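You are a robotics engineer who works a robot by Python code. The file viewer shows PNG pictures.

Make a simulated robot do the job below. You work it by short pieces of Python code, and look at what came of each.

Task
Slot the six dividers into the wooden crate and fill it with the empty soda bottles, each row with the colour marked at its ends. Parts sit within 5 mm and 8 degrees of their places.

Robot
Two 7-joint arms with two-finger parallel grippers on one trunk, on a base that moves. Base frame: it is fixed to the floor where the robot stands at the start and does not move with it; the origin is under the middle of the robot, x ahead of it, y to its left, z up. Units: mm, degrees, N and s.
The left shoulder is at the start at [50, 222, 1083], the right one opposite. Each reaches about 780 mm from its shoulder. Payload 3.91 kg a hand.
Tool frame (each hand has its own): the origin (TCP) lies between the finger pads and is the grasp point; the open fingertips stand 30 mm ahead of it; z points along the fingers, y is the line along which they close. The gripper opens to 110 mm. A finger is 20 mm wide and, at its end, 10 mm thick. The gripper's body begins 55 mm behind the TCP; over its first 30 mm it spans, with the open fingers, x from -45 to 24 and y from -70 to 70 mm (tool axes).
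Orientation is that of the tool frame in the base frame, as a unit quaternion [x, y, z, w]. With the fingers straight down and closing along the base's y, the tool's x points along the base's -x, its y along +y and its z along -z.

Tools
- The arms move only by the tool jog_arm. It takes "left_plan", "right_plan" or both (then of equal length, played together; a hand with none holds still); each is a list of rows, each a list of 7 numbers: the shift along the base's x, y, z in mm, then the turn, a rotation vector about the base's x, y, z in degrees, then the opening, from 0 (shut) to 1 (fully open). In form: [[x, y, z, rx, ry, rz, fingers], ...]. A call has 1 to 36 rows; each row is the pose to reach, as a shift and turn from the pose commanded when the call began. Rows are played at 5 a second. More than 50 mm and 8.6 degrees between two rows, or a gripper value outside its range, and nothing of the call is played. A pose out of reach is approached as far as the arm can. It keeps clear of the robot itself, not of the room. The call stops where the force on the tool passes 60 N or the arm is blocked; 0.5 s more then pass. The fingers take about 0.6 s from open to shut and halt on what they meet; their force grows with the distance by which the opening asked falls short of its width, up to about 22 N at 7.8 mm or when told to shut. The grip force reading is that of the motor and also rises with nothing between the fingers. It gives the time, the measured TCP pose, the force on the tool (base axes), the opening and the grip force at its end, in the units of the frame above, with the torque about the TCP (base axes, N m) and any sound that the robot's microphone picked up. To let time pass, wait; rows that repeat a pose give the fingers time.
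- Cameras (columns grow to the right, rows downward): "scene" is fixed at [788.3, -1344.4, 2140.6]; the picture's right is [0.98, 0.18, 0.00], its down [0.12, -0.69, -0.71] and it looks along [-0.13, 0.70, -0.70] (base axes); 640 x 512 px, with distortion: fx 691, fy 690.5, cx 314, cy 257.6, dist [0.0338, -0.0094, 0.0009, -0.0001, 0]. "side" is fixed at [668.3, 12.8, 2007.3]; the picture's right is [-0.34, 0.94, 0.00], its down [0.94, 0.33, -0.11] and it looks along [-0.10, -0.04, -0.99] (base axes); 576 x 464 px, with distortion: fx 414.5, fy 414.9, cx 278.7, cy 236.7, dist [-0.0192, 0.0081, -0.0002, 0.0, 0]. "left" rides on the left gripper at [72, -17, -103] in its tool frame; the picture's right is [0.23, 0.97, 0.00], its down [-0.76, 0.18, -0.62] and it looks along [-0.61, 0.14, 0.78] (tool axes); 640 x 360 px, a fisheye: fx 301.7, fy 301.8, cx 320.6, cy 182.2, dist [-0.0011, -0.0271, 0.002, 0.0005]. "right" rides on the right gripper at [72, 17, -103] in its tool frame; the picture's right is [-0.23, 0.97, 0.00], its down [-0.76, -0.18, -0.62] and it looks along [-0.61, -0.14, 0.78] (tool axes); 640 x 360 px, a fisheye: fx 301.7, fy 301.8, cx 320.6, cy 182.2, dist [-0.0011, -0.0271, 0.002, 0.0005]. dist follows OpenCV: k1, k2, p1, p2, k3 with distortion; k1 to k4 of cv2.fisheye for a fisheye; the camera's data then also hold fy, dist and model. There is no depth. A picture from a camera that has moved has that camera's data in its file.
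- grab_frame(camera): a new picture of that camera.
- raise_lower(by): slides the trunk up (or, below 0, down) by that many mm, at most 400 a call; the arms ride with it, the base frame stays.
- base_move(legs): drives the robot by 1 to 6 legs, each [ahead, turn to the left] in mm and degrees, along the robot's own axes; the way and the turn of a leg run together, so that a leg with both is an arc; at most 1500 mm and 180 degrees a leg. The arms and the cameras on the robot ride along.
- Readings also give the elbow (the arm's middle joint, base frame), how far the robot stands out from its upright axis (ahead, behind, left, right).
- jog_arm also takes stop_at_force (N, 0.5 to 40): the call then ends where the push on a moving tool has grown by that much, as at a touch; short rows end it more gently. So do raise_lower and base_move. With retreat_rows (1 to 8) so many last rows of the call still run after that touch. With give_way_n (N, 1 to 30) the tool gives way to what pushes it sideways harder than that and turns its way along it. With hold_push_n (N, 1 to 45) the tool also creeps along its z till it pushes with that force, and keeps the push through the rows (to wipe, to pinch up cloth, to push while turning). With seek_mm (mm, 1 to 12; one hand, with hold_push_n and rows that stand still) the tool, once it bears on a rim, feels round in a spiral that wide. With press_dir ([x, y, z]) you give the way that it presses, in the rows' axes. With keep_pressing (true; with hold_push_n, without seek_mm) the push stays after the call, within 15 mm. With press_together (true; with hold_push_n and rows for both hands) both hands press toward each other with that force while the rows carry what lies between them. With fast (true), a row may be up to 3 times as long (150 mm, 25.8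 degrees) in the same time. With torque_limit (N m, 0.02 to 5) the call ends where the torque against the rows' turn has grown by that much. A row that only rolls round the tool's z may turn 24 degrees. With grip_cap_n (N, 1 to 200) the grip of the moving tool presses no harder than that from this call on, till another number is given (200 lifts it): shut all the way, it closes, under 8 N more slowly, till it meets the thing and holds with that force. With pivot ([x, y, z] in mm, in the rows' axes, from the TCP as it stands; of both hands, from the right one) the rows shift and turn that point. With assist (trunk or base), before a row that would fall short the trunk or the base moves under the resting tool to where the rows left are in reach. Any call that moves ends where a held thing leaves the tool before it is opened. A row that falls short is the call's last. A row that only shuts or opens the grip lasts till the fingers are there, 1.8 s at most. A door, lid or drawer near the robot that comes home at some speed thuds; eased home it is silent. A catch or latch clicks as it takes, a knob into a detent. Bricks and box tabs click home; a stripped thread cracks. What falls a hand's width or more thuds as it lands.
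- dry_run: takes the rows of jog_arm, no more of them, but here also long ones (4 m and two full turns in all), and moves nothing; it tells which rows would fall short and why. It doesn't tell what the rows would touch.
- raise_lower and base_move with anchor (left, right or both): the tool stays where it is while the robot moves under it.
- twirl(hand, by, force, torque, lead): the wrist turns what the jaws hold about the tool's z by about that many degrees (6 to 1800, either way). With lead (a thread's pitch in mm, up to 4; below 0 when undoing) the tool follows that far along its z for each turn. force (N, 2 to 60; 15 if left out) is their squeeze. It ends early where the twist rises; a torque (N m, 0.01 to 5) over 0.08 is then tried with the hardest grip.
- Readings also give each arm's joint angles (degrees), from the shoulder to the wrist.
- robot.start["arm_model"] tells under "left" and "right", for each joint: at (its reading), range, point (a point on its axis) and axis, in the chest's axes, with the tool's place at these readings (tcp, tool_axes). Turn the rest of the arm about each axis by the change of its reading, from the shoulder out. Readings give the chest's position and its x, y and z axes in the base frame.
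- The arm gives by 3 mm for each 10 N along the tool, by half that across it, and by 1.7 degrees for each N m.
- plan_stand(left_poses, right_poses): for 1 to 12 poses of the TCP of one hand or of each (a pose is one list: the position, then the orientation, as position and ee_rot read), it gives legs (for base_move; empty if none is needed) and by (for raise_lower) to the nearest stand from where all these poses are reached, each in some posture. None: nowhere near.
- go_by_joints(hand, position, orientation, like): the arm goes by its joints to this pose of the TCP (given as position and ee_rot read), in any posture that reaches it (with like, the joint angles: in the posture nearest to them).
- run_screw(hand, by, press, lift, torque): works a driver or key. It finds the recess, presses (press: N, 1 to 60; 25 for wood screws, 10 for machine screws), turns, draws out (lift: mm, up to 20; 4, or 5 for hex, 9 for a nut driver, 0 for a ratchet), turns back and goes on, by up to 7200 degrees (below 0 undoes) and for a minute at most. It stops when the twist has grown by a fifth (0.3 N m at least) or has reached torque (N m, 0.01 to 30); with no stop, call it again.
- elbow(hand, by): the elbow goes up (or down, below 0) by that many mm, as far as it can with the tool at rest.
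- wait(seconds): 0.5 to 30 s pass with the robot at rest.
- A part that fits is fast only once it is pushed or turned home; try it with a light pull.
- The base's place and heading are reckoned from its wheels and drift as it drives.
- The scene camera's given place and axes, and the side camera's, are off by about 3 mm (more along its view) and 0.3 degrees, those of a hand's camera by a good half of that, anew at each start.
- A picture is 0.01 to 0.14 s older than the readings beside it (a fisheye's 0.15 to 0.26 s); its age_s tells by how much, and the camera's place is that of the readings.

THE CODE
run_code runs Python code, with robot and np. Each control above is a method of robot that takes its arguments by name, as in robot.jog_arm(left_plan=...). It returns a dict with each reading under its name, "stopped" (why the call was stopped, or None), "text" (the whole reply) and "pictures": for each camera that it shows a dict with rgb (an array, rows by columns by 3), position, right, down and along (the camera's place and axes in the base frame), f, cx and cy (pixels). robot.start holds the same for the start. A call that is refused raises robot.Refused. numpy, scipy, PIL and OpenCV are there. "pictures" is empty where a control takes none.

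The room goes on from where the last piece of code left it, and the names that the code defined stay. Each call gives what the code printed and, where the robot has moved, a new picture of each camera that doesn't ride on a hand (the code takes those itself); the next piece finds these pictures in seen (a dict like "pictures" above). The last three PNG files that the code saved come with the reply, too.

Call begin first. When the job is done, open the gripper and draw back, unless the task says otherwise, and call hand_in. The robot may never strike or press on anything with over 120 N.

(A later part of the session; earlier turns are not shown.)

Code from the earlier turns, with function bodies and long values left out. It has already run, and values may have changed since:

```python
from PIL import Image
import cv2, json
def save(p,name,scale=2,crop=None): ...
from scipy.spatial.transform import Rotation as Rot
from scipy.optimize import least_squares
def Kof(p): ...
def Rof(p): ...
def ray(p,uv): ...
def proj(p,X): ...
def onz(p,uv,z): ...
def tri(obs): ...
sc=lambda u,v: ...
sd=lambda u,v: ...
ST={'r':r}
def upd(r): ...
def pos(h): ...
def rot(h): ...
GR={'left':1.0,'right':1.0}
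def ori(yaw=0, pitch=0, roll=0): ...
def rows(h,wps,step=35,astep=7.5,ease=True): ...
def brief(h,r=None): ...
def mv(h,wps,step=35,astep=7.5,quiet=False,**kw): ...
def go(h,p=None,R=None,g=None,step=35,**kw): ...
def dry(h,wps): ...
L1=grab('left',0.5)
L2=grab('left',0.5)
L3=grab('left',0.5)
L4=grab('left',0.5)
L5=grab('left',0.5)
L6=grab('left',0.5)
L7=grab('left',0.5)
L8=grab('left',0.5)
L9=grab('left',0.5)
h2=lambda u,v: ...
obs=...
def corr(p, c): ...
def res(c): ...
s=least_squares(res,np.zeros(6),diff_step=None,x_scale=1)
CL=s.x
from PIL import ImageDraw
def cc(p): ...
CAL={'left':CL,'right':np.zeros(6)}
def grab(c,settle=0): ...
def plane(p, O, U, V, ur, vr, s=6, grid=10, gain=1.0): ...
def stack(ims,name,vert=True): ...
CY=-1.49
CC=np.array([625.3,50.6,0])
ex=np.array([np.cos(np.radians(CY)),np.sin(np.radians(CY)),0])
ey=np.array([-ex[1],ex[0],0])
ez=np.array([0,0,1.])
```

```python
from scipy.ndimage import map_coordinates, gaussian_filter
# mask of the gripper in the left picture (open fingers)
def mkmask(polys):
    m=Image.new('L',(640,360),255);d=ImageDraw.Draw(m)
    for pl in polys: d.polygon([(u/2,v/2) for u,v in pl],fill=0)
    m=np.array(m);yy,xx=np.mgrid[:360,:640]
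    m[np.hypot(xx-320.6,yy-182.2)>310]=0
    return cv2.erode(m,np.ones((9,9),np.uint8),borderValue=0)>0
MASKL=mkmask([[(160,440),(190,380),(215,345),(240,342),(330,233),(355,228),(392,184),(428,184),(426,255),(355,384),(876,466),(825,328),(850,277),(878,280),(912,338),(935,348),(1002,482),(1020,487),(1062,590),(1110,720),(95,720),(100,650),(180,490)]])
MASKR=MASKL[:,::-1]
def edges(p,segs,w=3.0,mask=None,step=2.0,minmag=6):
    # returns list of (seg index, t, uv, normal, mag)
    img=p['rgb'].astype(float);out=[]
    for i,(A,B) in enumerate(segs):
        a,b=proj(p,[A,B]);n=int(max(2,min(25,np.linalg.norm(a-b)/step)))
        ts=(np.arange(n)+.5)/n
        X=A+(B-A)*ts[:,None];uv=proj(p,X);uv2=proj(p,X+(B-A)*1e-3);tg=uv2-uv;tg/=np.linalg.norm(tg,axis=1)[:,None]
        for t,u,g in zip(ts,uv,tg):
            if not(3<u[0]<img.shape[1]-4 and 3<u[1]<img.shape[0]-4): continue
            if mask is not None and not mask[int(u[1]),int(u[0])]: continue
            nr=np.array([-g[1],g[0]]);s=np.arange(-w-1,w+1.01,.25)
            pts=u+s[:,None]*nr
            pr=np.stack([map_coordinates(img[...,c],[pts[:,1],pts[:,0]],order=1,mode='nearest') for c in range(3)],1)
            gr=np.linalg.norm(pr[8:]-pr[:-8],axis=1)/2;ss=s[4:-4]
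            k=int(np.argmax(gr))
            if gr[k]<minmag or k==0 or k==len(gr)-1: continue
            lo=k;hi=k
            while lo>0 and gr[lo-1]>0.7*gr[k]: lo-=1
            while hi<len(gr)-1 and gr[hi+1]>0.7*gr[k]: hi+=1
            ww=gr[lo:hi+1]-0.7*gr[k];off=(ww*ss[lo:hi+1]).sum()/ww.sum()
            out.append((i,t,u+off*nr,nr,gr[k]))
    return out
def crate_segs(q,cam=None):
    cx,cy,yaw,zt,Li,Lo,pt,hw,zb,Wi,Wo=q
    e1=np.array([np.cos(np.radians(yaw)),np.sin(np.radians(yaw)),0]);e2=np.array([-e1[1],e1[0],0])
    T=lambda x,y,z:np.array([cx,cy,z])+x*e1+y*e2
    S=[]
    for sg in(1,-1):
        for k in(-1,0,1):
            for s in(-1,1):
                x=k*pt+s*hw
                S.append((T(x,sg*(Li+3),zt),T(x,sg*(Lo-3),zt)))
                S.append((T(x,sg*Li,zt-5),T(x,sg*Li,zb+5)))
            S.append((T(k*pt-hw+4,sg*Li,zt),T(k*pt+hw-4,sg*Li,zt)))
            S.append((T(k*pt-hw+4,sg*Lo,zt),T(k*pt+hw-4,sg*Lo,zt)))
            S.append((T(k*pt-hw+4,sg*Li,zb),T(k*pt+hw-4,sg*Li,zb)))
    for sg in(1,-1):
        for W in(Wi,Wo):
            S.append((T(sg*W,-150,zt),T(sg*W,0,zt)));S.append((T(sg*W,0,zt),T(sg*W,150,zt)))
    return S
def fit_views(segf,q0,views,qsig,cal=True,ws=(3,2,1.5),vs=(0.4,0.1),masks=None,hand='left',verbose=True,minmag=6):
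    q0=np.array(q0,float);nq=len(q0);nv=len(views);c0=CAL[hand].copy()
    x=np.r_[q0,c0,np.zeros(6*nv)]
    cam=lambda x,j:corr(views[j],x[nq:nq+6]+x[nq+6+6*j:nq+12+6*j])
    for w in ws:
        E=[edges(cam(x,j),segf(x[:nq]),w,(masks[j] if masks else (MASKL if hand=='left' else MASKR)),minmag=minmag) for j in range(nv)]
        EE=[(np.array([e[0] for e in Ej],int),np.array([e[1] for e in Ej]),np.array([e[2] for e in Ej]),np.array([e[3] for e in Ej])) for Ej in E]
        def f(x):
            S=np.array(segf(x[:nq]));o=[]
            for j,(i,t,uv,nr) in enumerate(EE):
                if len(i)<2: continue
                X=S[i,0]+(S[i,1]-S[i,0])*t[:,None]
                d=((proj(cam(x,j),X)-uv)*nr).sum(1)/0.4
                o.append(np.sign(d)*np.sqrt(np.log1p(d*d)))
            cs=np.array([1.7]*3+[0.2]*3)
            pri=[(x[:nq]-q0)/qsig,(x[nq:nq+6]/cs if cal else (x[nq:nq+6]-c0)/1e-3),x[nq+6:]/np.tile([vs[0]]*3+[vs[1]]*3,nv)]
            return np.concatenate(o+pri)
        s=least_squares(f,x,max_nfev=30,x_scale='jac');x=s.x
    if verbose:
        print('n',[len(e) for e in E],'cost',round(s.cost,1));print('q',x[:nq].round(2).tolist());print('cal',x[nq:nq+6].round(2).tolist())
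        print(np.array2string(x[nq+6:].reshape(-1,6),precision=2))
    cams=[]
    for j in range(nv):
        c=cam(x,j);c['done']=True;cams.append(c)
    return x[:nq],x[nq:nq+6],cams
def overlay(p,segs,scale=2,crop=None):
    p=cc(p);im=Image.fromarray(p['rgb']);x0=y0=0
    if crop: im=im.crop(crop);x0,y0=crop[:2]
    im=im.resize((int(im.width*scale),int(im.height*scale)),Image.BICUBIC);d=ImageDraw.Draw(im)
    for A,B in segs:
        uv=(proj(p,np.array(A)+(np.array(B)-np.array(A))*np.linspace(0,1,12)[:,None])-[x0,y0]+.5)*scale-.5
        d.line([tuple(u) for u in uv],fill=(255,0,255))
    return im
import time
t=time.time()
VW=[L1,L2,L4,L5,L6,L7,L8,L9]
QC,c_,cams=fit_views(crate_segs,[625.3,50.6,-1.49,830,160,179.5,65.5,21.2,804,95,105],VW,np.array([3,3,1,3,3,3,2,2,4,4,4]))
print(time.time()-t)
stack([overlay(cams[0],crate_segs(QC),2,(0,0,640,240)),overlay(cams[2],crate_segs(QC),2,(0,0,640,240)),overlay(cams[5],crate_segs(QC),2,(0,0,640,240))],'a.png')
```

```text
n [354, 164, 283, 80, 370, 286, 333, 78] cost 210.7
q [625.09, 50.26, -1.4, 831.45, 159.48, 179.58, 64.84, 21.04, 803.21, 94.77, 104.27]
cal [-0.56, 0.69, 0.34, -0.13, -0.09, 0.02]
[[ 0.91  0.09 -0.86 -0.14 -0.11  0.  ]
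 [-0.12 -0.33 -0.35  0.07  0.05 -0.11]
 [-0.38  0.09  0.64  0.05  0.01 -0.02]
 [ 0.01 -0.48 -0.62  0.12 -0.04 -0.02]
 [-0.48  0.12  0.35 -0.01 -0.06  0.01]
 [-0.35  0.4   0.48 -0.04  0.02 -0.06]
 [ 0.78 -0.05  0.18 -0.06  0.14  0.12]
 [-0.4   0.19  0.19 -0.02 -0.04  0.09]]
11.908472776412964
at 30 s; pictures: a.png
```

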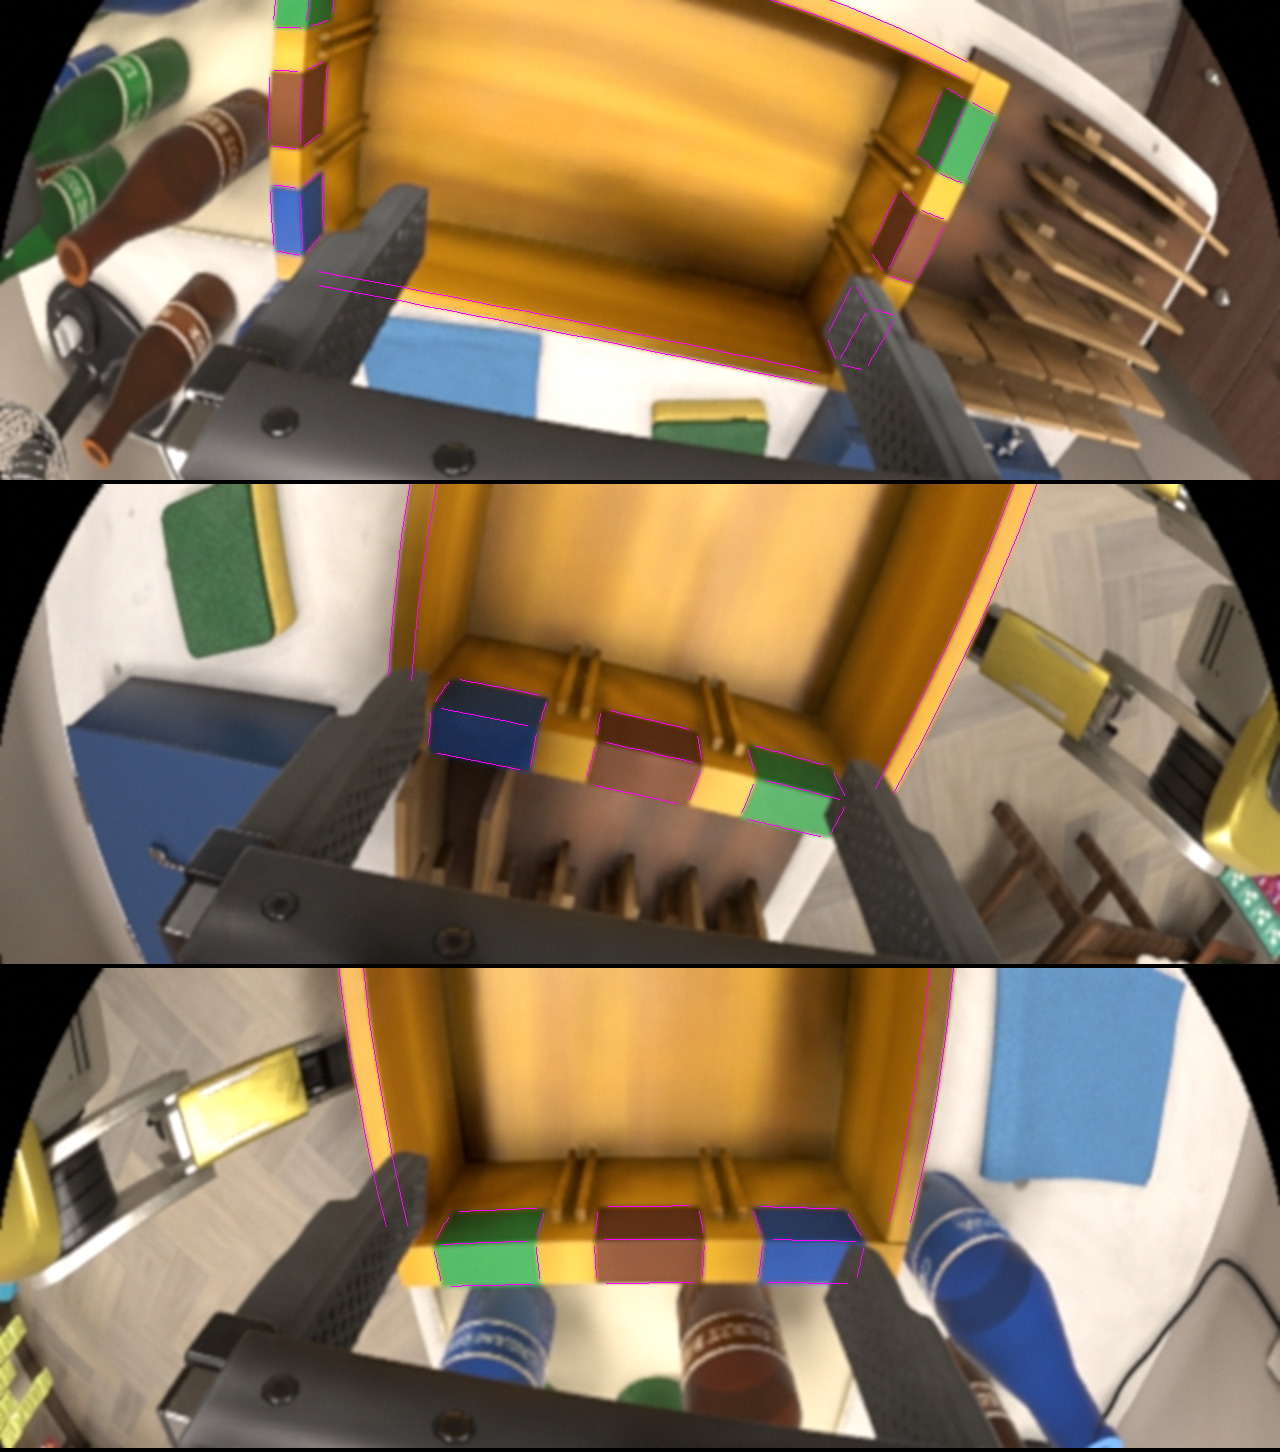

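```python
CAL['left']=c_.copy()
print(dry('left',[((700,300,950),ori(90))]) is None)
go('left',(700,300,950),ori(90));M1=grab('left',0.5)
go('left',(700,520,950),ori(90));M2=grab('left',0.5)
go('left',(700,420,960),ori(10));M3=grab('left',0.5)
stack([Image.fromarray(m['rgb'][:250]).resize((1280,500),Image.BICUBIC) for m in (M1,M2,M3)],'a.png')
```

```text
every row is in reach
False
left t 32.3 pos [699.8 300.3 951. ] ypr [89.8  0.1 -0.1] F [1.2, 0.2, 0.6] T [0.02, 0.0, -0.01] gap 110.0 0.1 elb [474.9, 485.7, 1120.0] J [98.2, 51.7, -91.5, 95.5, -84.4, 94.2, -46.5] chest [231.5, 39.0, 1090.4]  
   >> left joints allow a turn about the tool's z of: [120.0, -220.0]
left t 34.6 pos [698.7 519.4 951.1] ypr [89.8  0.2 -0. ] F [0.7, -0.7, -0.7] T [-0.02, 0.01, 0.0] gap 110.0 0.0 elb [411.1, 533.7, 1110.0] J [100.1, 67.2, -94.0, 73.4, -87.6, 96.1, -84.3] chest [232.6, 39.6, 1087.6]  
   >> left joints allow a turn about the tool's z of: [80.0, -250.0]
left t 38.2 pos [700.1 420.8 959.1] ypr [10.1  0.4  0.3] F [0.0, -0.5, -0.2] T [0.01, 0.01, -0.03] gap 110.0 0.0 elb [430.9, 517.9, 1112.3] J [98.0, 62.8, -90.4, 86.8, -86.7, 97.5, -146.0] chest [232.6, 38.1, 1090.4]  
   >> left joints allow a turn about the tool's z of: [20.0, -320.0]
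at 39 s; pictures: scene, side, a.png
```

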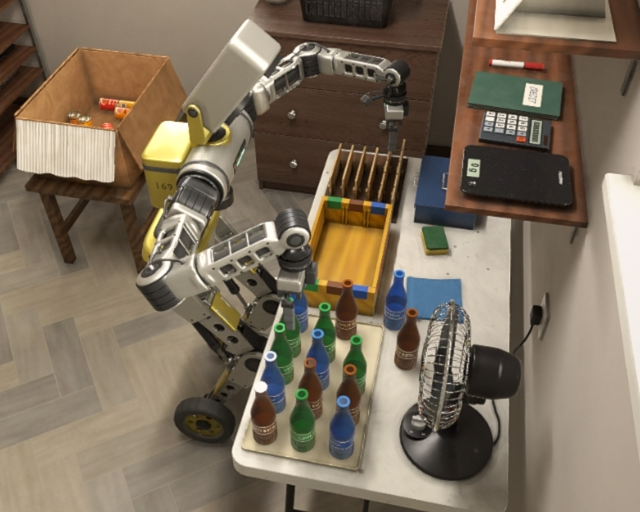

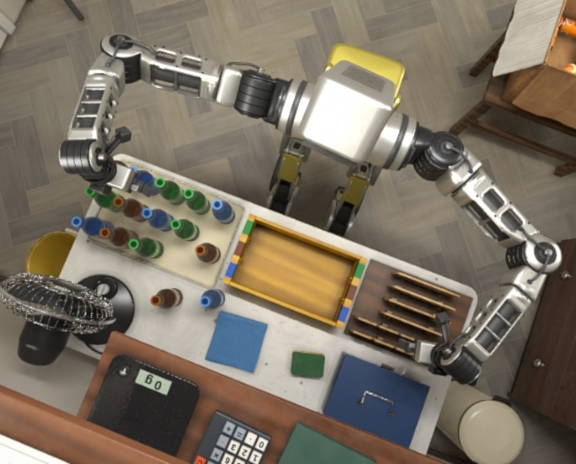

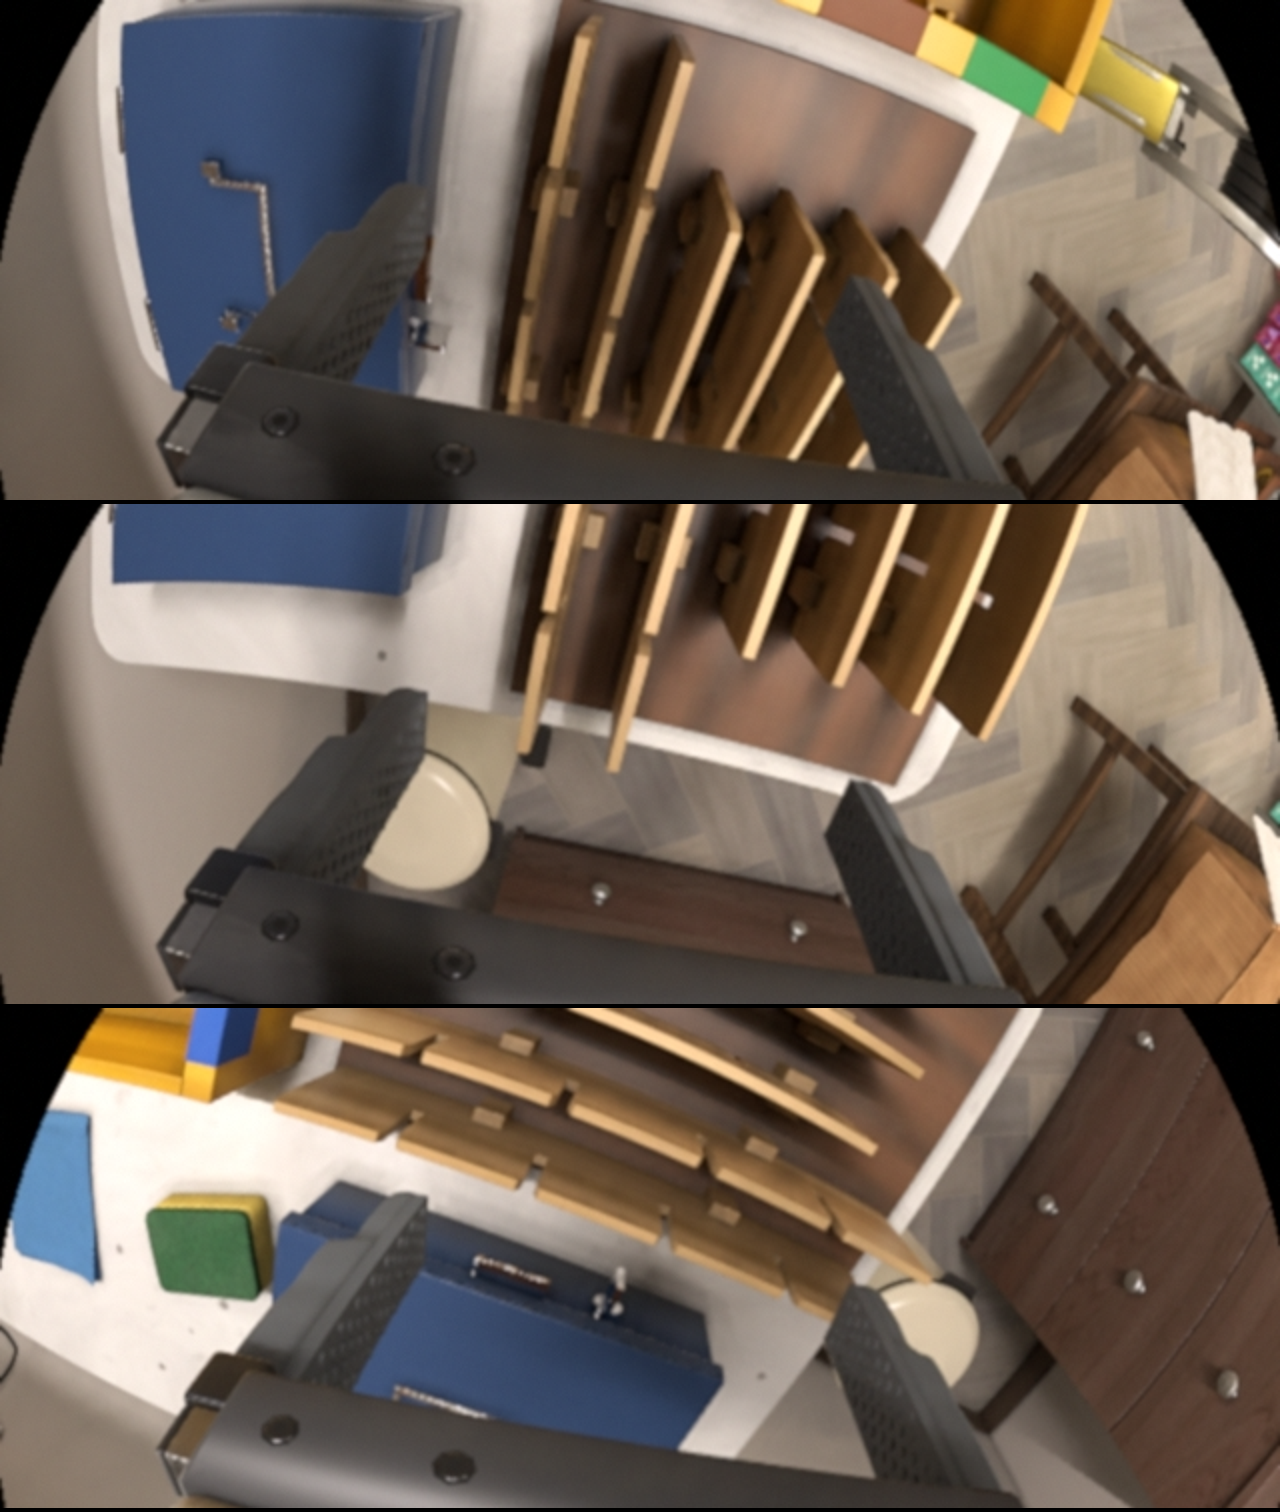

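```python
o2=lambda u,v:h2(u,v-504);o3=lambda u,v:h2(u,v-1008)
T=lambda *o:tri([(cc(p),uv) for p,uv in o])
print('s4 -y',T((M1,h2(734,233)),(L3,h2(615,124)),(L2,h2(475,187))))
print('s3 -y',T((M1,h2(816,258)),(L3,h2(709,151)),(L2,h2(486,113))))
print('s2 -y',T((M1,h2(890,282)),(L3,h2(799,178)),(L2,h2(501,34))))
print('s4 +y',T((M2,o2(749,659)),(M3,o3(875,1151)),(L2,h2(819,266))))
print('s3 +y',T((M2,o2(837,686)),(M3,o3(921,1075)),(L2,h2(848,201))))
print('s2 +y',T((M2,o2(916,714)),(L2,h2(877,133))))
print('s1 +y',T((M2,o2(984,739)),(L2,h2(905,62))))
print('l1 -y',T((M1,h2(688,60)),(M3,o3(292,1022))))
print('l2 -y',T((M1,h2(583,34)),(M3,o3(276,1105))))
print('l1 +y',T((M2,o2(613,771)),(M3,o3(932,1280))))
ims=[plane(m,(0,0,823),(0,1,0),(1,0,0),(240,590),(640,750),4,20) for m in (M1,M2,M3)]
stack(ims,'a.png')
stack([plane(L2,(692,0,0),(0,1,0),(0,0,-1),(240,590),(-840,-730),4,20),plane(M3,(732,0,0),(0,1,0),(0,0,-1),(240,590),(-840,-730),4,20),plane(L2,(652,0,0),(0,1,0),(0,0,-1),(240,590),(-840,-730),4,20)],'b.png')
```

```text
s4 -y (array([651.9, 327.4, 823.9]), [1.5, 1.2, 0.6])
s3 -y (array([612.4, 329.1, 824.9]), [1.5, 0.9, 1.2])
s2 -y (array([572.7, 330.5, 825.9]), [1.6, 1.2, 0.9])
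s4 +y (array([656.6, 512. , 823.7]), [1.3, 1.9, 0.7])
s3 +y (array([616.4, 513.3, 822.4]), [1.2, 1.9, 0.8])
s2 +y (array([575.7, 513.8, 824.3]), [0.2, 0.2])
s1 +y (array([536.1, 513.6, 825.9]), [0.0, 0.0])
l1 -y (array([691.2, 261.6, 826.5]), [1.1, 0.9])
l2 -y (array([731.1, 260.5, 823.6]), [0.8, 0.6])
l1 +y (array([697.9, 574.9, 824.8]), [0.3, 0.3])
at 39 s; pictures: a.png, b.png
```

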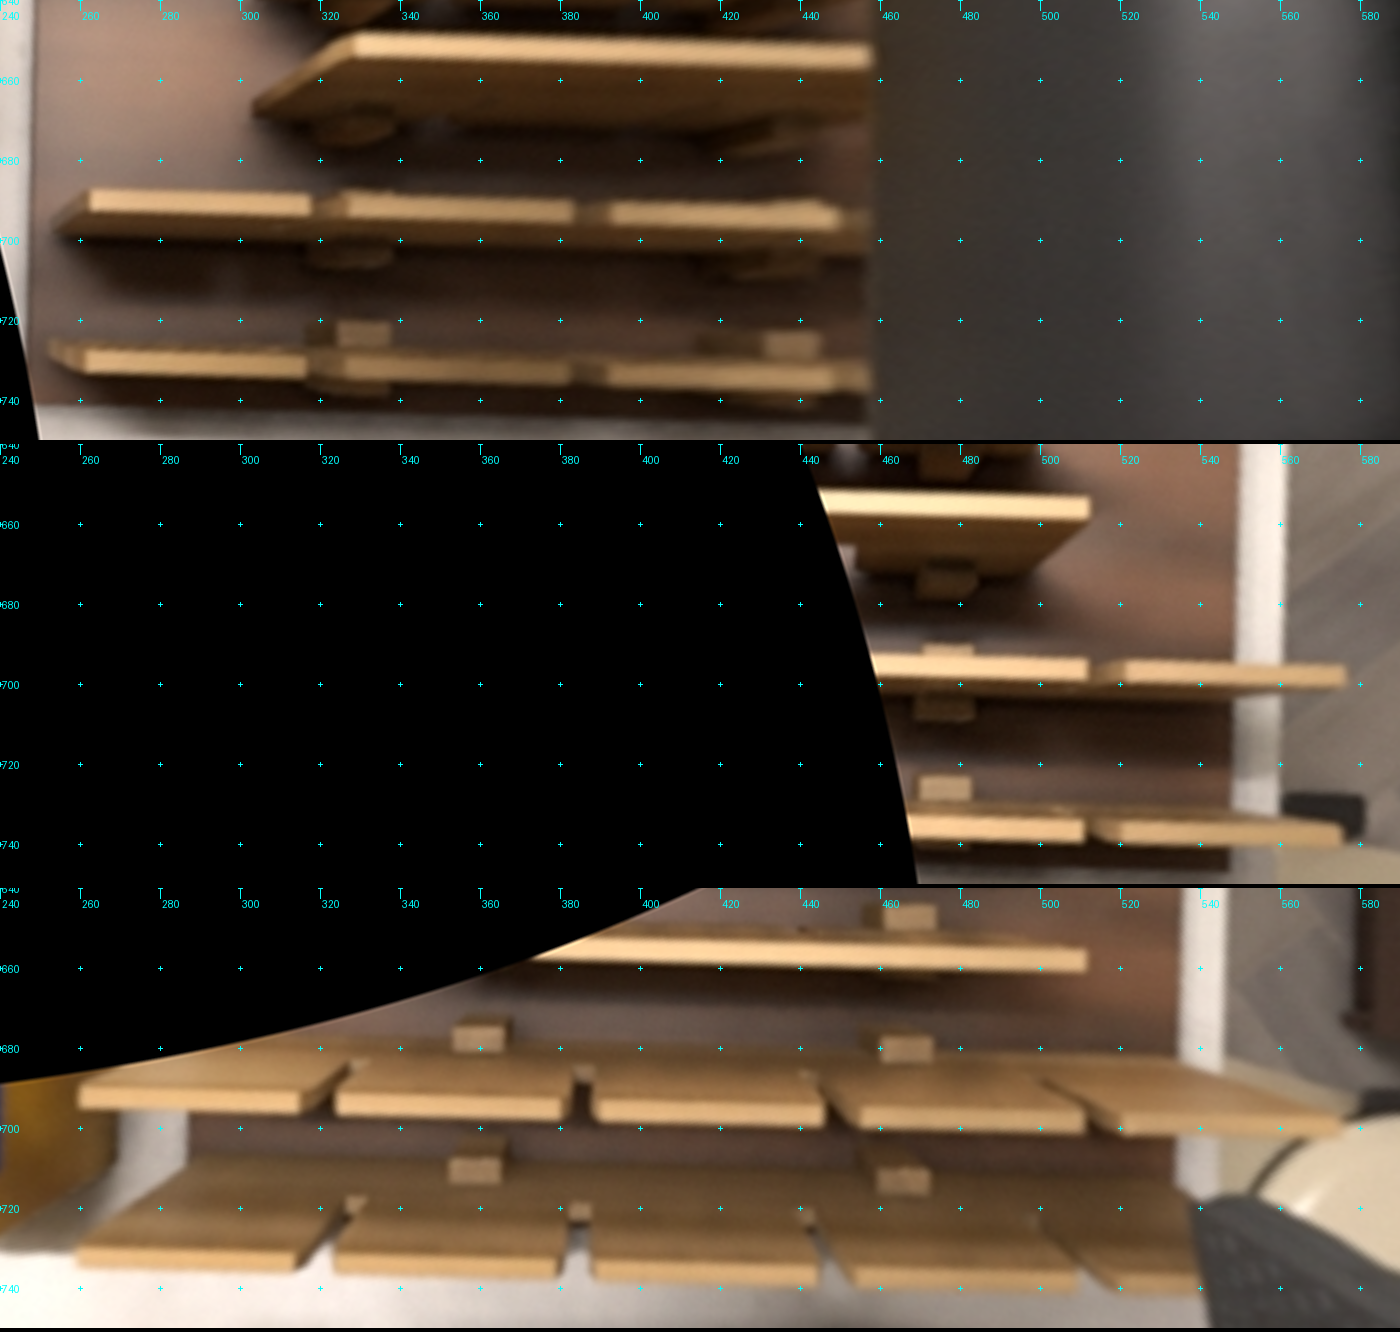

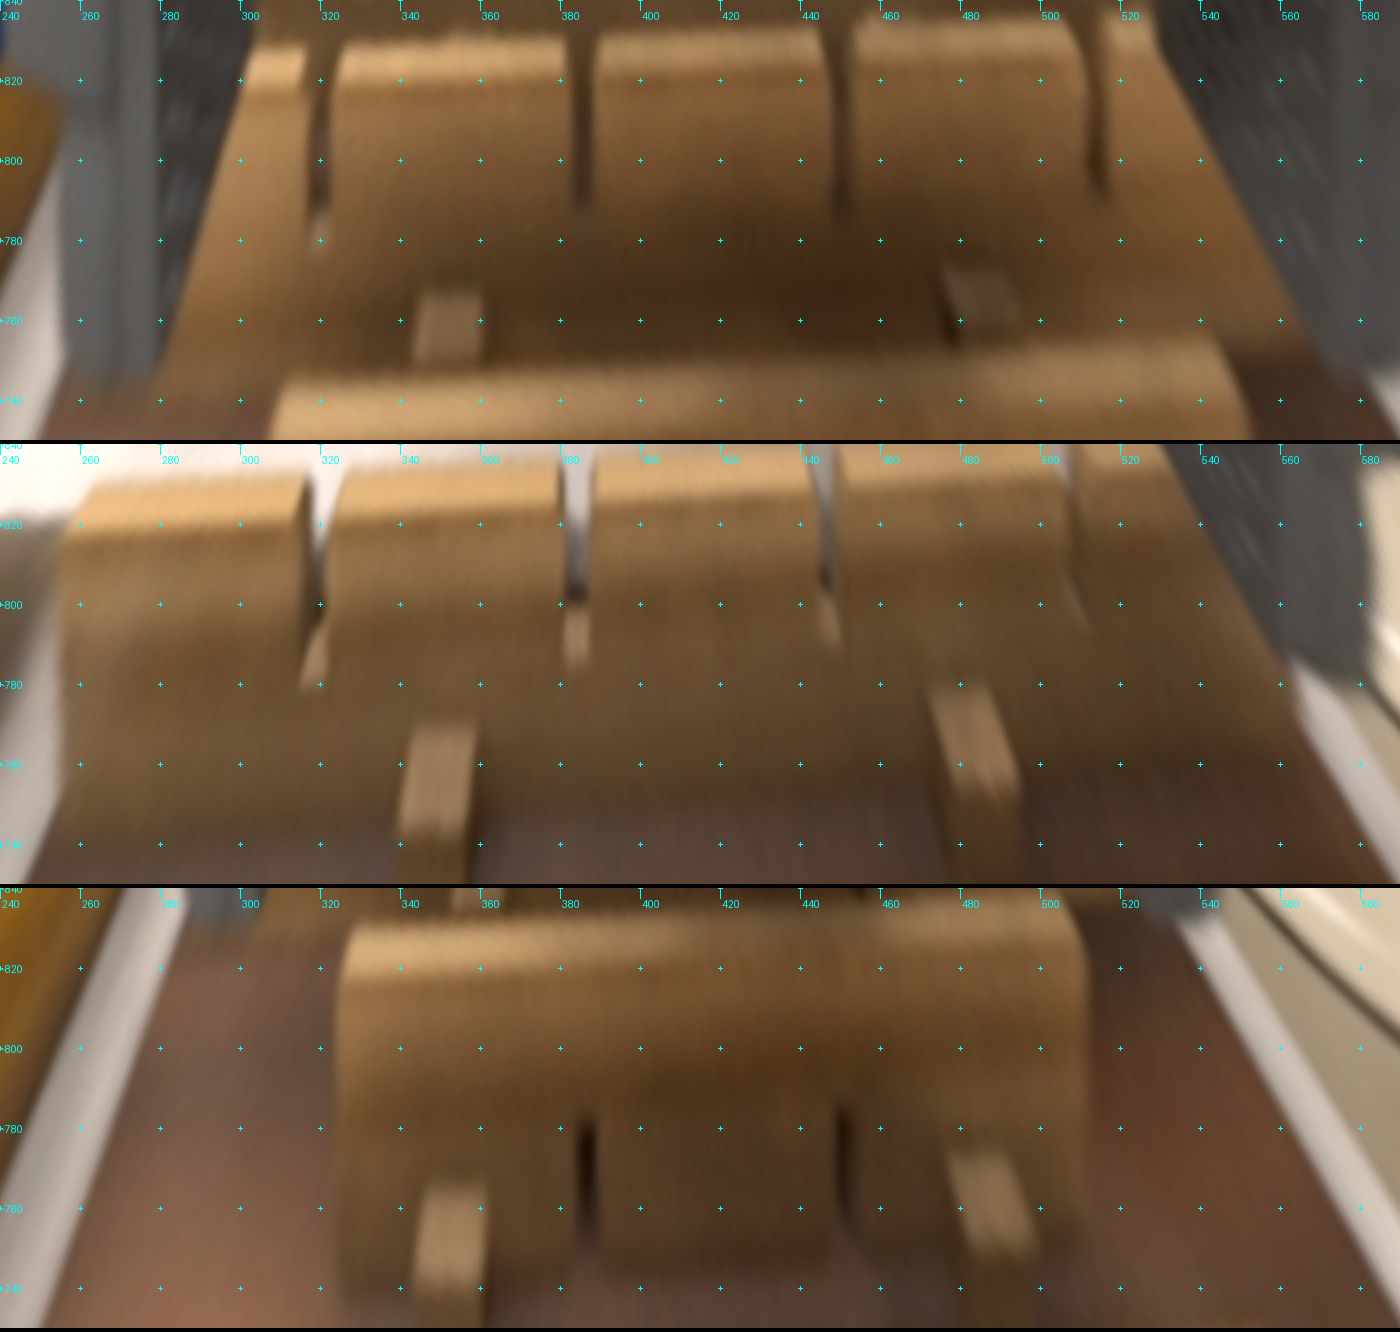

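```python
def div_segs(q):
    zt,th,hl,hs,sw=q[:5];S=[]
    for i in range(6):
        cx,cy,yaw=q[5+3*i:8+3*i]
        e1=np.array([np.cos(np.radians(yaw)),np.sin(np.radians(yaw)),0]);e2=np.array([-e1[1],e1[0],0])
        T=lambda x,y,z=zt:np.array([cx,cy,z])+x*e1+y*e2
        if i<4: parts=[(-hs,hs)]
        else:
            b=[-97.5,-32.5,32.5,97.5];parts=[(-hl,b[0]-sw)]+[(b[k]+sw,b[k+1]-sw) for k in range(3)]+[(b[3]+sw,hl)]
        for a,b in parts:
            for s in(-1,1):
                if i<4:
                    S.append((T(s*th/2,a+4),T(s*th/2,0)));S.append((T(s*th/2,0),T(s*th/2,b-4)))
                else: S.append((T(s*th/2,a+5),T(s*th/2,b-5)))
            S.append((T(-1.2,a),T(1.2,a)));S.append((T(-1.2,b),T(1.2,b)))
    return S
q0=[824,5.5,157,92.3,4.5, 534,422.5,-1.3, 574.2,422,-1.3, 614.3,421.2,-1.3, 654.2,419.7,-1.3, 694.5,418.3,-1.3, 734.4,417.4,-1.3]
VD=[L2,L3,M1,M2,M3]
QD,_,camsD=fit_views(div_segs,q0,VD,np.array([2,1,2,2,1.5]+[2,2,.5]*6),cal=False,ws=(2.5,1.5,1.5),minmag=8)
stack([overlay(camsD[i],div_segs(QD),2.6,(120,0,560,210)) for i in (0,2,3)],'a.png')
```

```text
n [611, 555, 451, 397, 555] cost 253.7
q [824.93, 5.45, 156.72, 92.29, 4.69, 535.05, 422.21, -1.39, 574.89, 421.37, -1.43, 614.79, 420.41, -1.46, 654.83, 419.44, -1.4, 694.83, 418.42, -1.42, 734.7, 417.42, -1.45]
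cal [-0.56, 0.69, 0.34, -0.13, -0.09, 0.02]
[[-0.45  0.07 -0.02 -0.03 -0.1   0.  ]
 [ 0.28  0.48 -0.54  0.09 -0.02 -0.13]
 [ 0.06 -0.35  0.74  0.05  0.06  0.03]
 [ 0.14 -0.33  0.2   0.03 -0.01  0.02]
 [ 0.69  0.61 -0.33 -0.11  0.04 -0.01]]
at 39 s; pictures: a.png
```

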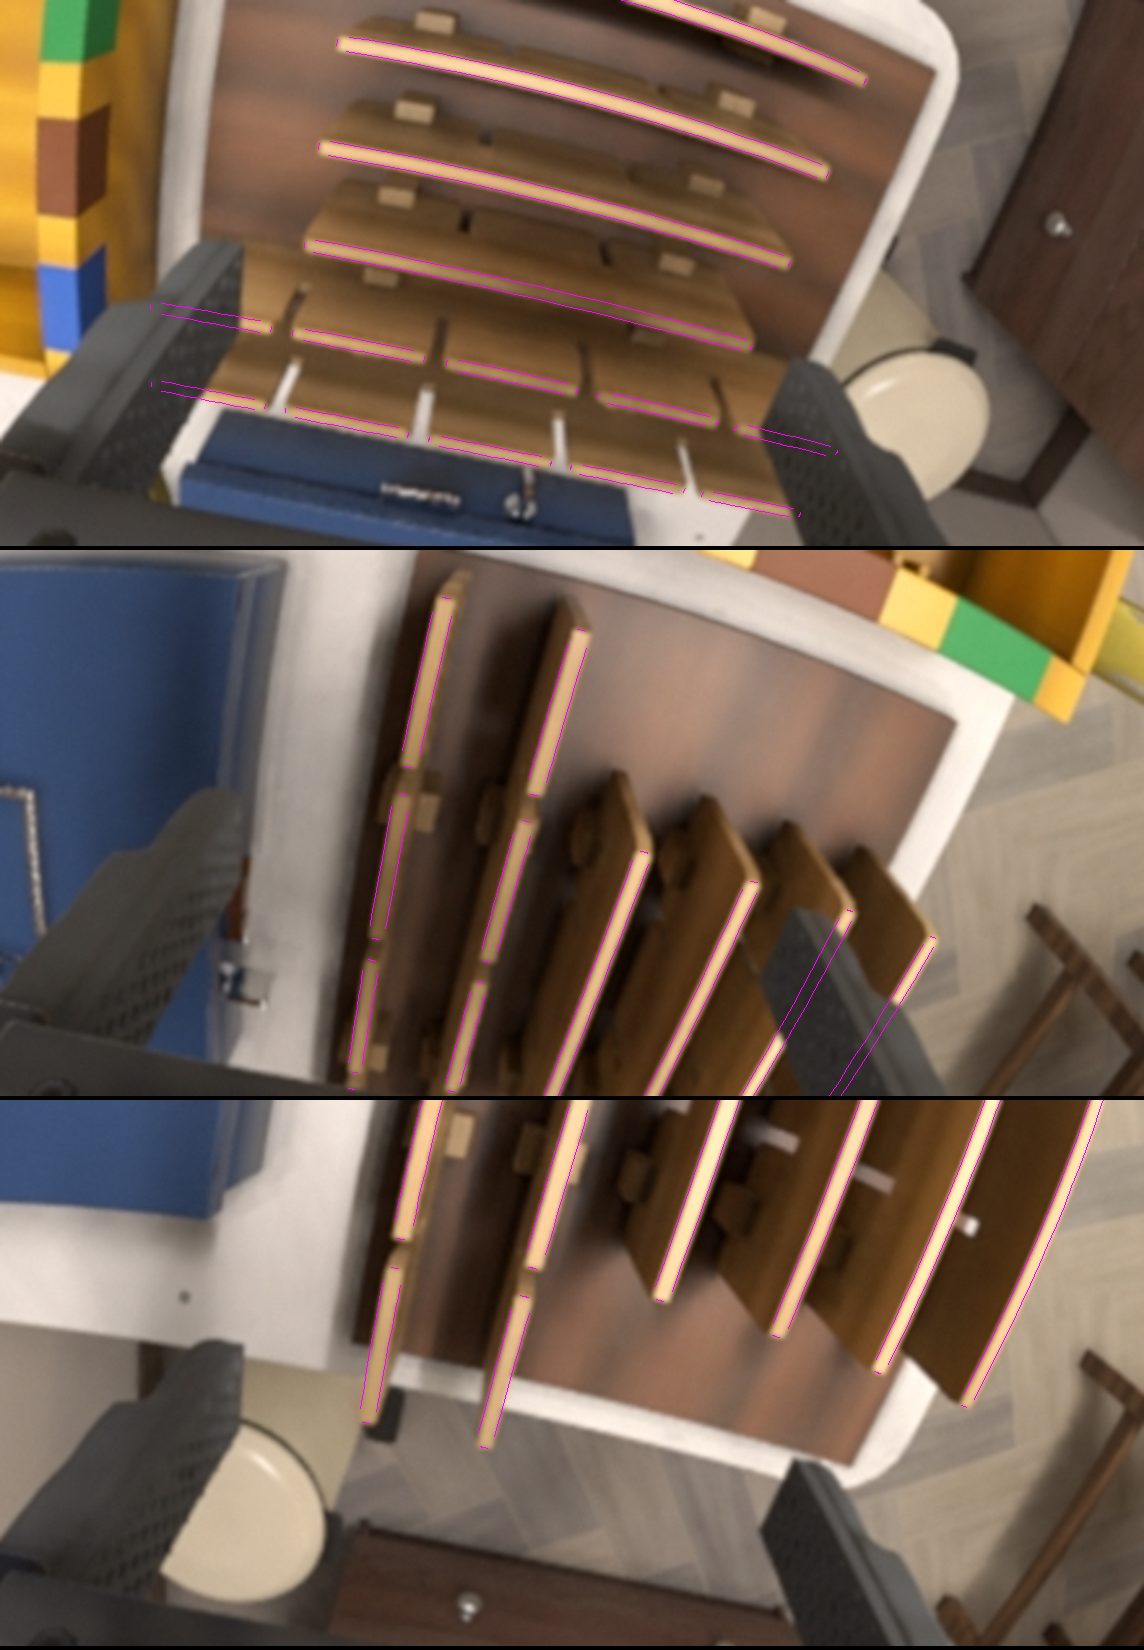

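```python
def fine(h,p,R,tol=0.35,atol=0.15,n=4,g=None,quiet=False):
    p=np.array(p,float)
    for i in range(n):
        e=p-pos(h);a=np.degrees((R*rot(h).inv()).magnitude())
        if np.abs(e).max()<tol and a<atol: break
        pl=rows(h,[(p,R,g)],20,5);pl=pl+[pl[-1]]
        r=upd(robot.jog_arm(**{h+'_plan':pl}));GR[h]=pl[-1][6]
        if r['stopped']: print('STOP',r['stopped']);break
    if not quiet: print('fine',i,'err',(pos(h)-p).round(2).tolist(),np.degrees((rot(h)*R.inv()).as_rotvec()).round(2).tolist())
DV=[np.array([QD[5+3*i],QD[6+3*i],QD[0]]) for i in range(6)]
Rg=ori(90-1.42)
go('left',DV[5]+[0,0,100],Rg,0.22)
go('left',DV[5]+[0,0,40],Rg)
fine('left',DV[5]+[0,0,40],Rg)
G1=grab('left',0.5);brief('left')
stack([overlay(G1,div_segs(QD),3,(120,0,560,250))],'a.png')
```

```text
left t 41.4 pos [736.1 417.5 925.9] ypr [88.7 -0.6  0.1] F [0.4, 0.2, -0.6] T [0.01, 0.01, -0.02] gap 23.7 0.0 elb [457.4, 501.4, 1105.2] J [96.9, 56.4, -94.8, 77.7, -86.8, 92.0, -70.5] chest [232.9, 39.4, 1085.1]  
   >> left joints allow a turn about the tool's z of: [100.0, -240.0]
left t 42.4 pos [733.  418.4 863.3] ypr [88.5  0.2 -0.2] F [0.1, 0.5, -0.3] T [-0.02, 0.0, 0.0] gap 23.7 0.0 elb [460.7, 503.0, 1086.5] J [91.4, 57.0, -98.4, 78.3, -87.7, 83.0, -70.6] chest [232.0, 39.2, 1086.2]  
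   >> left joints allow a turn about the tool's z of: [100.0, -240.0]
fine 3 err [-1.1, -0.82, -1.03] [0.33, 0.48, -0.04]
left t 44.9 pos [733.7 416.5 864. ] ypr [88.5 -0.3  0.5] F [0.1, 0.3, -0.8] T [0.0, 0.01, -0.02] gap 23.7 0.0 elb [461.0, 498.3, 1089.9] J [91.5, 56.3, -98.4, 77.6, -87.7, 83.8, -70.6] chest [232.1, 39.2, 1086.2]
at 45 s; pictures: scene, side, a.png
```

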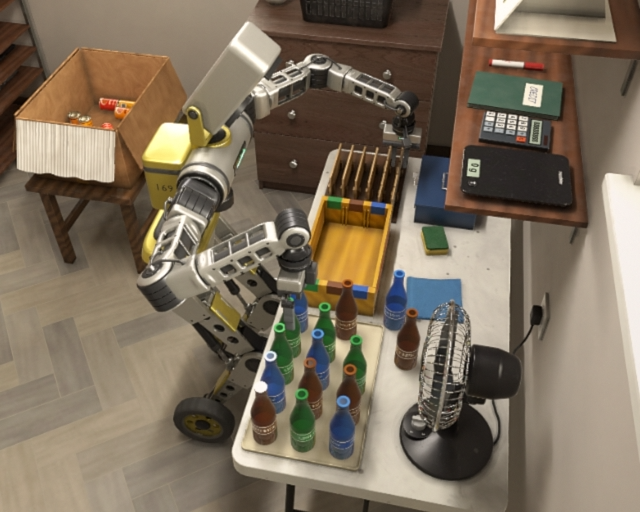

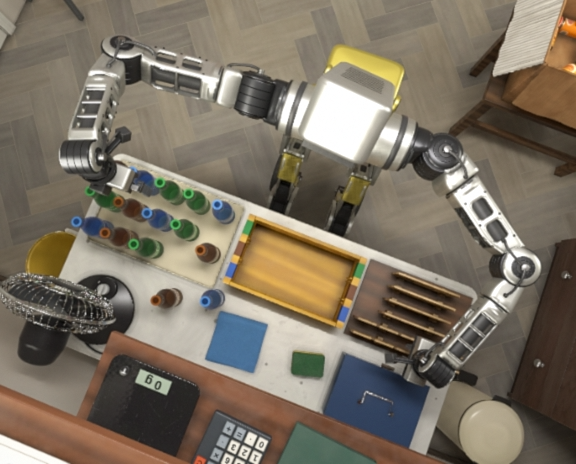

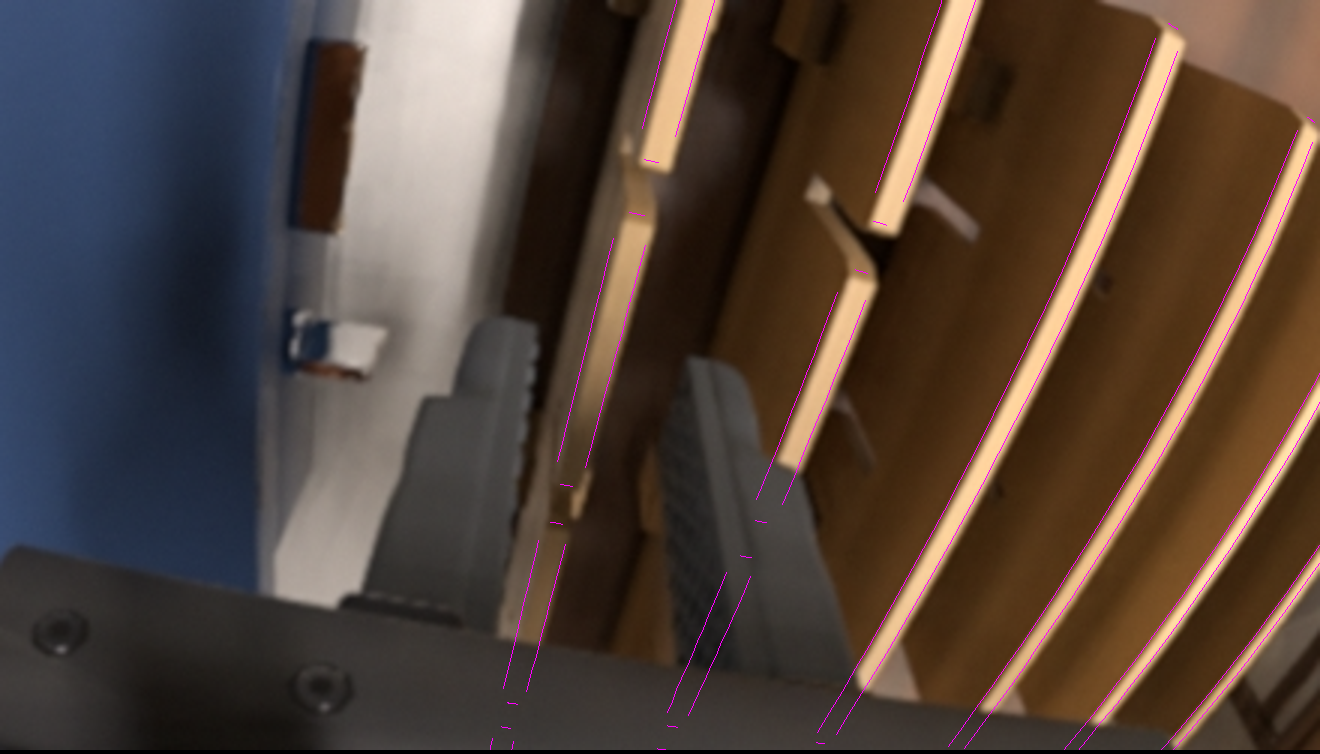

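```python
def locate(p,segs,mask,ws=(4,2,1.5),sig=(1.5,0.25),minmag=8):
    # refine the tool pose from one picture; returns true tcp, rotation, camera
    h=p['hand'];p0=cc(p);tcp=p['tcp']
    def cam(x):
        dR=Rot.from_rotvec(np.radians(x[3:]));q=dict(p0)
        q['position']=tcp+x[:3]+dR.apply(p0['position']-tcp)
        for k in('right','down','along'): q[k]=dR.apply(p0[k])
        return q
    x=np.zeros(6);S=np.array(segs)
    for w in ws:
        E=edges(cam(x),segs,w,mask,minmag=minmag)
        i=np.array([e[0] for e in E]);t=np.array([e[1] for e in E]);uv=np.array([e[2] for e in E]);nr=np.array([e[3] for e in E])
        X=S[i,0]+(S[i,1]-S[i,0])*t[:,None]
        def f(x):
            d=((proj(cam(x),X)-uv)*nr).sum(1)/0.4
            return np.r_[np.sign(d)*np.sqrt(np.log1p(d*d)),x[:3]/sig[0],x[3:]/sig[1]]
        s=least_squares(f,x);x=s.x
    return x,cam(x),(len(E),round(s.cost/len(E),2))
MASK24=mkmask([[(160,440),(190,380),(440,380),(520,260),(560,205),(600,205),(600,415),(690,425),(680,230),(740,235),(770,300),(830,455),(1020,487),(1062,590),(1110,720),(95,720),(100,650),(180,490)]])
DS=div_segs(QD)
def rep(tag):
    p=grab('left');x,_,c=locate(p,DS,MASK24)
    e=np.degrees((rot('left')*Rg.inv()).as_rotvec());d=pos('left')-(DV[5]+[0,0,40])
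    print(tag,'read',d.round(1),np.round(e,2).tolist(),'vis',(d+x[:3]).round(1),np.round(e+x[3:],2).tolist(),c,ST['r']['left_elbow'],ST['r']['chest position'])
rep('now')
for sh in [(0,0,0),(0,0,0),(1,0,0),(1,0,0),(-1,0,0),(-1,0,0),(0,1,0),(0,1,0),(0,-1,0),(0,-1,0)]:
    upd(robot.jog_arm(left_plan=[list(sh)+[0,0,0,GR['left']]]*3));rep(str(sh))
```

```text
now read [-1.  -0.9 -0.9] [0.33, 0.48, -0.04] vis [-0.4 -2.  -1. ] [0.26, 0.37, 0.11] (502, np.float64(0.13)) [461.0, 498.3, 1089.9] [232.1, 39.2, 1086.2]
(0, 0, 0) read [-1.  -0.9 -0.9] [0.33, 0.48, -0.04] vis [-0.4 -2.  -1. ] [0.27, 0.36, 0.11] (502, np.float64(0.12)) [461.0, 498.3, 1089.9] [232.1, 39.2, 1086.2]
(0, 0, 0) read [-1.  -0.9 -0.9] [0.33, 0.48, -0.04] vis [-0.4 -2.  -1. ] [0.27, 0.36, 0.11] (502, np.float64(0.13)) [461.0, 498.3, 1089.9] [232.1, 39.2, 1086.2]
(1, 0, 0) read [0.3 0.9 0.3] [0.33, 0.48, -0.04] vis [0.5 0.8 0.5] [0.28, 0.43, 0.06] (507, np.float64(0.11)) [461.0, 498.3, 1089.9] [232.0, 39.2, 1086.2]
(1, 0, 0) read [1.8 0.1 1.1] [0.33, 0.48, -0.04] vis [ 1.3 -0.6  1.4] [0.23, 0.38, 0.08] (512, np.float64(0.16)) [461.3, 497.3, 1089.9] [232.0, 39.2, 1086.2]
(-1, 0, 0) read [ 1.   0.5 -0. ] [0.33, 0.48, -0.04] vis [ 0.9  1.1 -0.5] [0.15, 0.39, 0.16] (509, np.float64(0.13)) [461.5, 500.2, 1087.4] [232.1, 39.2, 1086.2]
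(-1, 0, 0) read [1.  0.6 0.1] [0.33, 0.48, -0.04] vis [ 0.9  1.2 -0.5] [0.16, 0.4, 0.16] (508, np.float64(0.12)) [461.5, 500.2, 1087.4] [232.1, 39.2, 1086.2]
(0, 1, 0) read [ 0.3  1.9 -0. ] [0.33, 0.48, -0.04] vis [-0.2  1.1  0.4] [0.12, 0.39, 0.1] (510, np.float64(0.13)) [461.5, 500.2, 1087.4] [232.1, 39.2, 1086.2]
(0, 1, 0) read [-0.4  1.5 -0.6] [0.33, 0.48, -0.04] vis [0.3 2.  0.3] [0.28, 0.31, 0.03] (508, np.float64(0.13)) [462.6, 497.0, 1089.8] [232.1, 39.2, 1086.2]
(0, -1, 0) read [2.1 2.  0.8] [0.33, 0.48, -0.04] vis [2.4 1.2 1.5] [0.18, 0.42, 0.11] (509, np.float64(0.13)) [462.0, 500.5, 1086.4] [232.0, 39.2, 1086.2]
(0, -1, 0) read [0.3 0.3 1.1] [0.33, 0.48, -0.04] vis [ 1.1 -0.2  1.5] [0.2, 0.35, 0.07] (508, np.float64(0.15)) [462.0, 500.5, 1086.4] [232.0, 39.2, 1086.2]
at 52 s; pictures: scene, side
```

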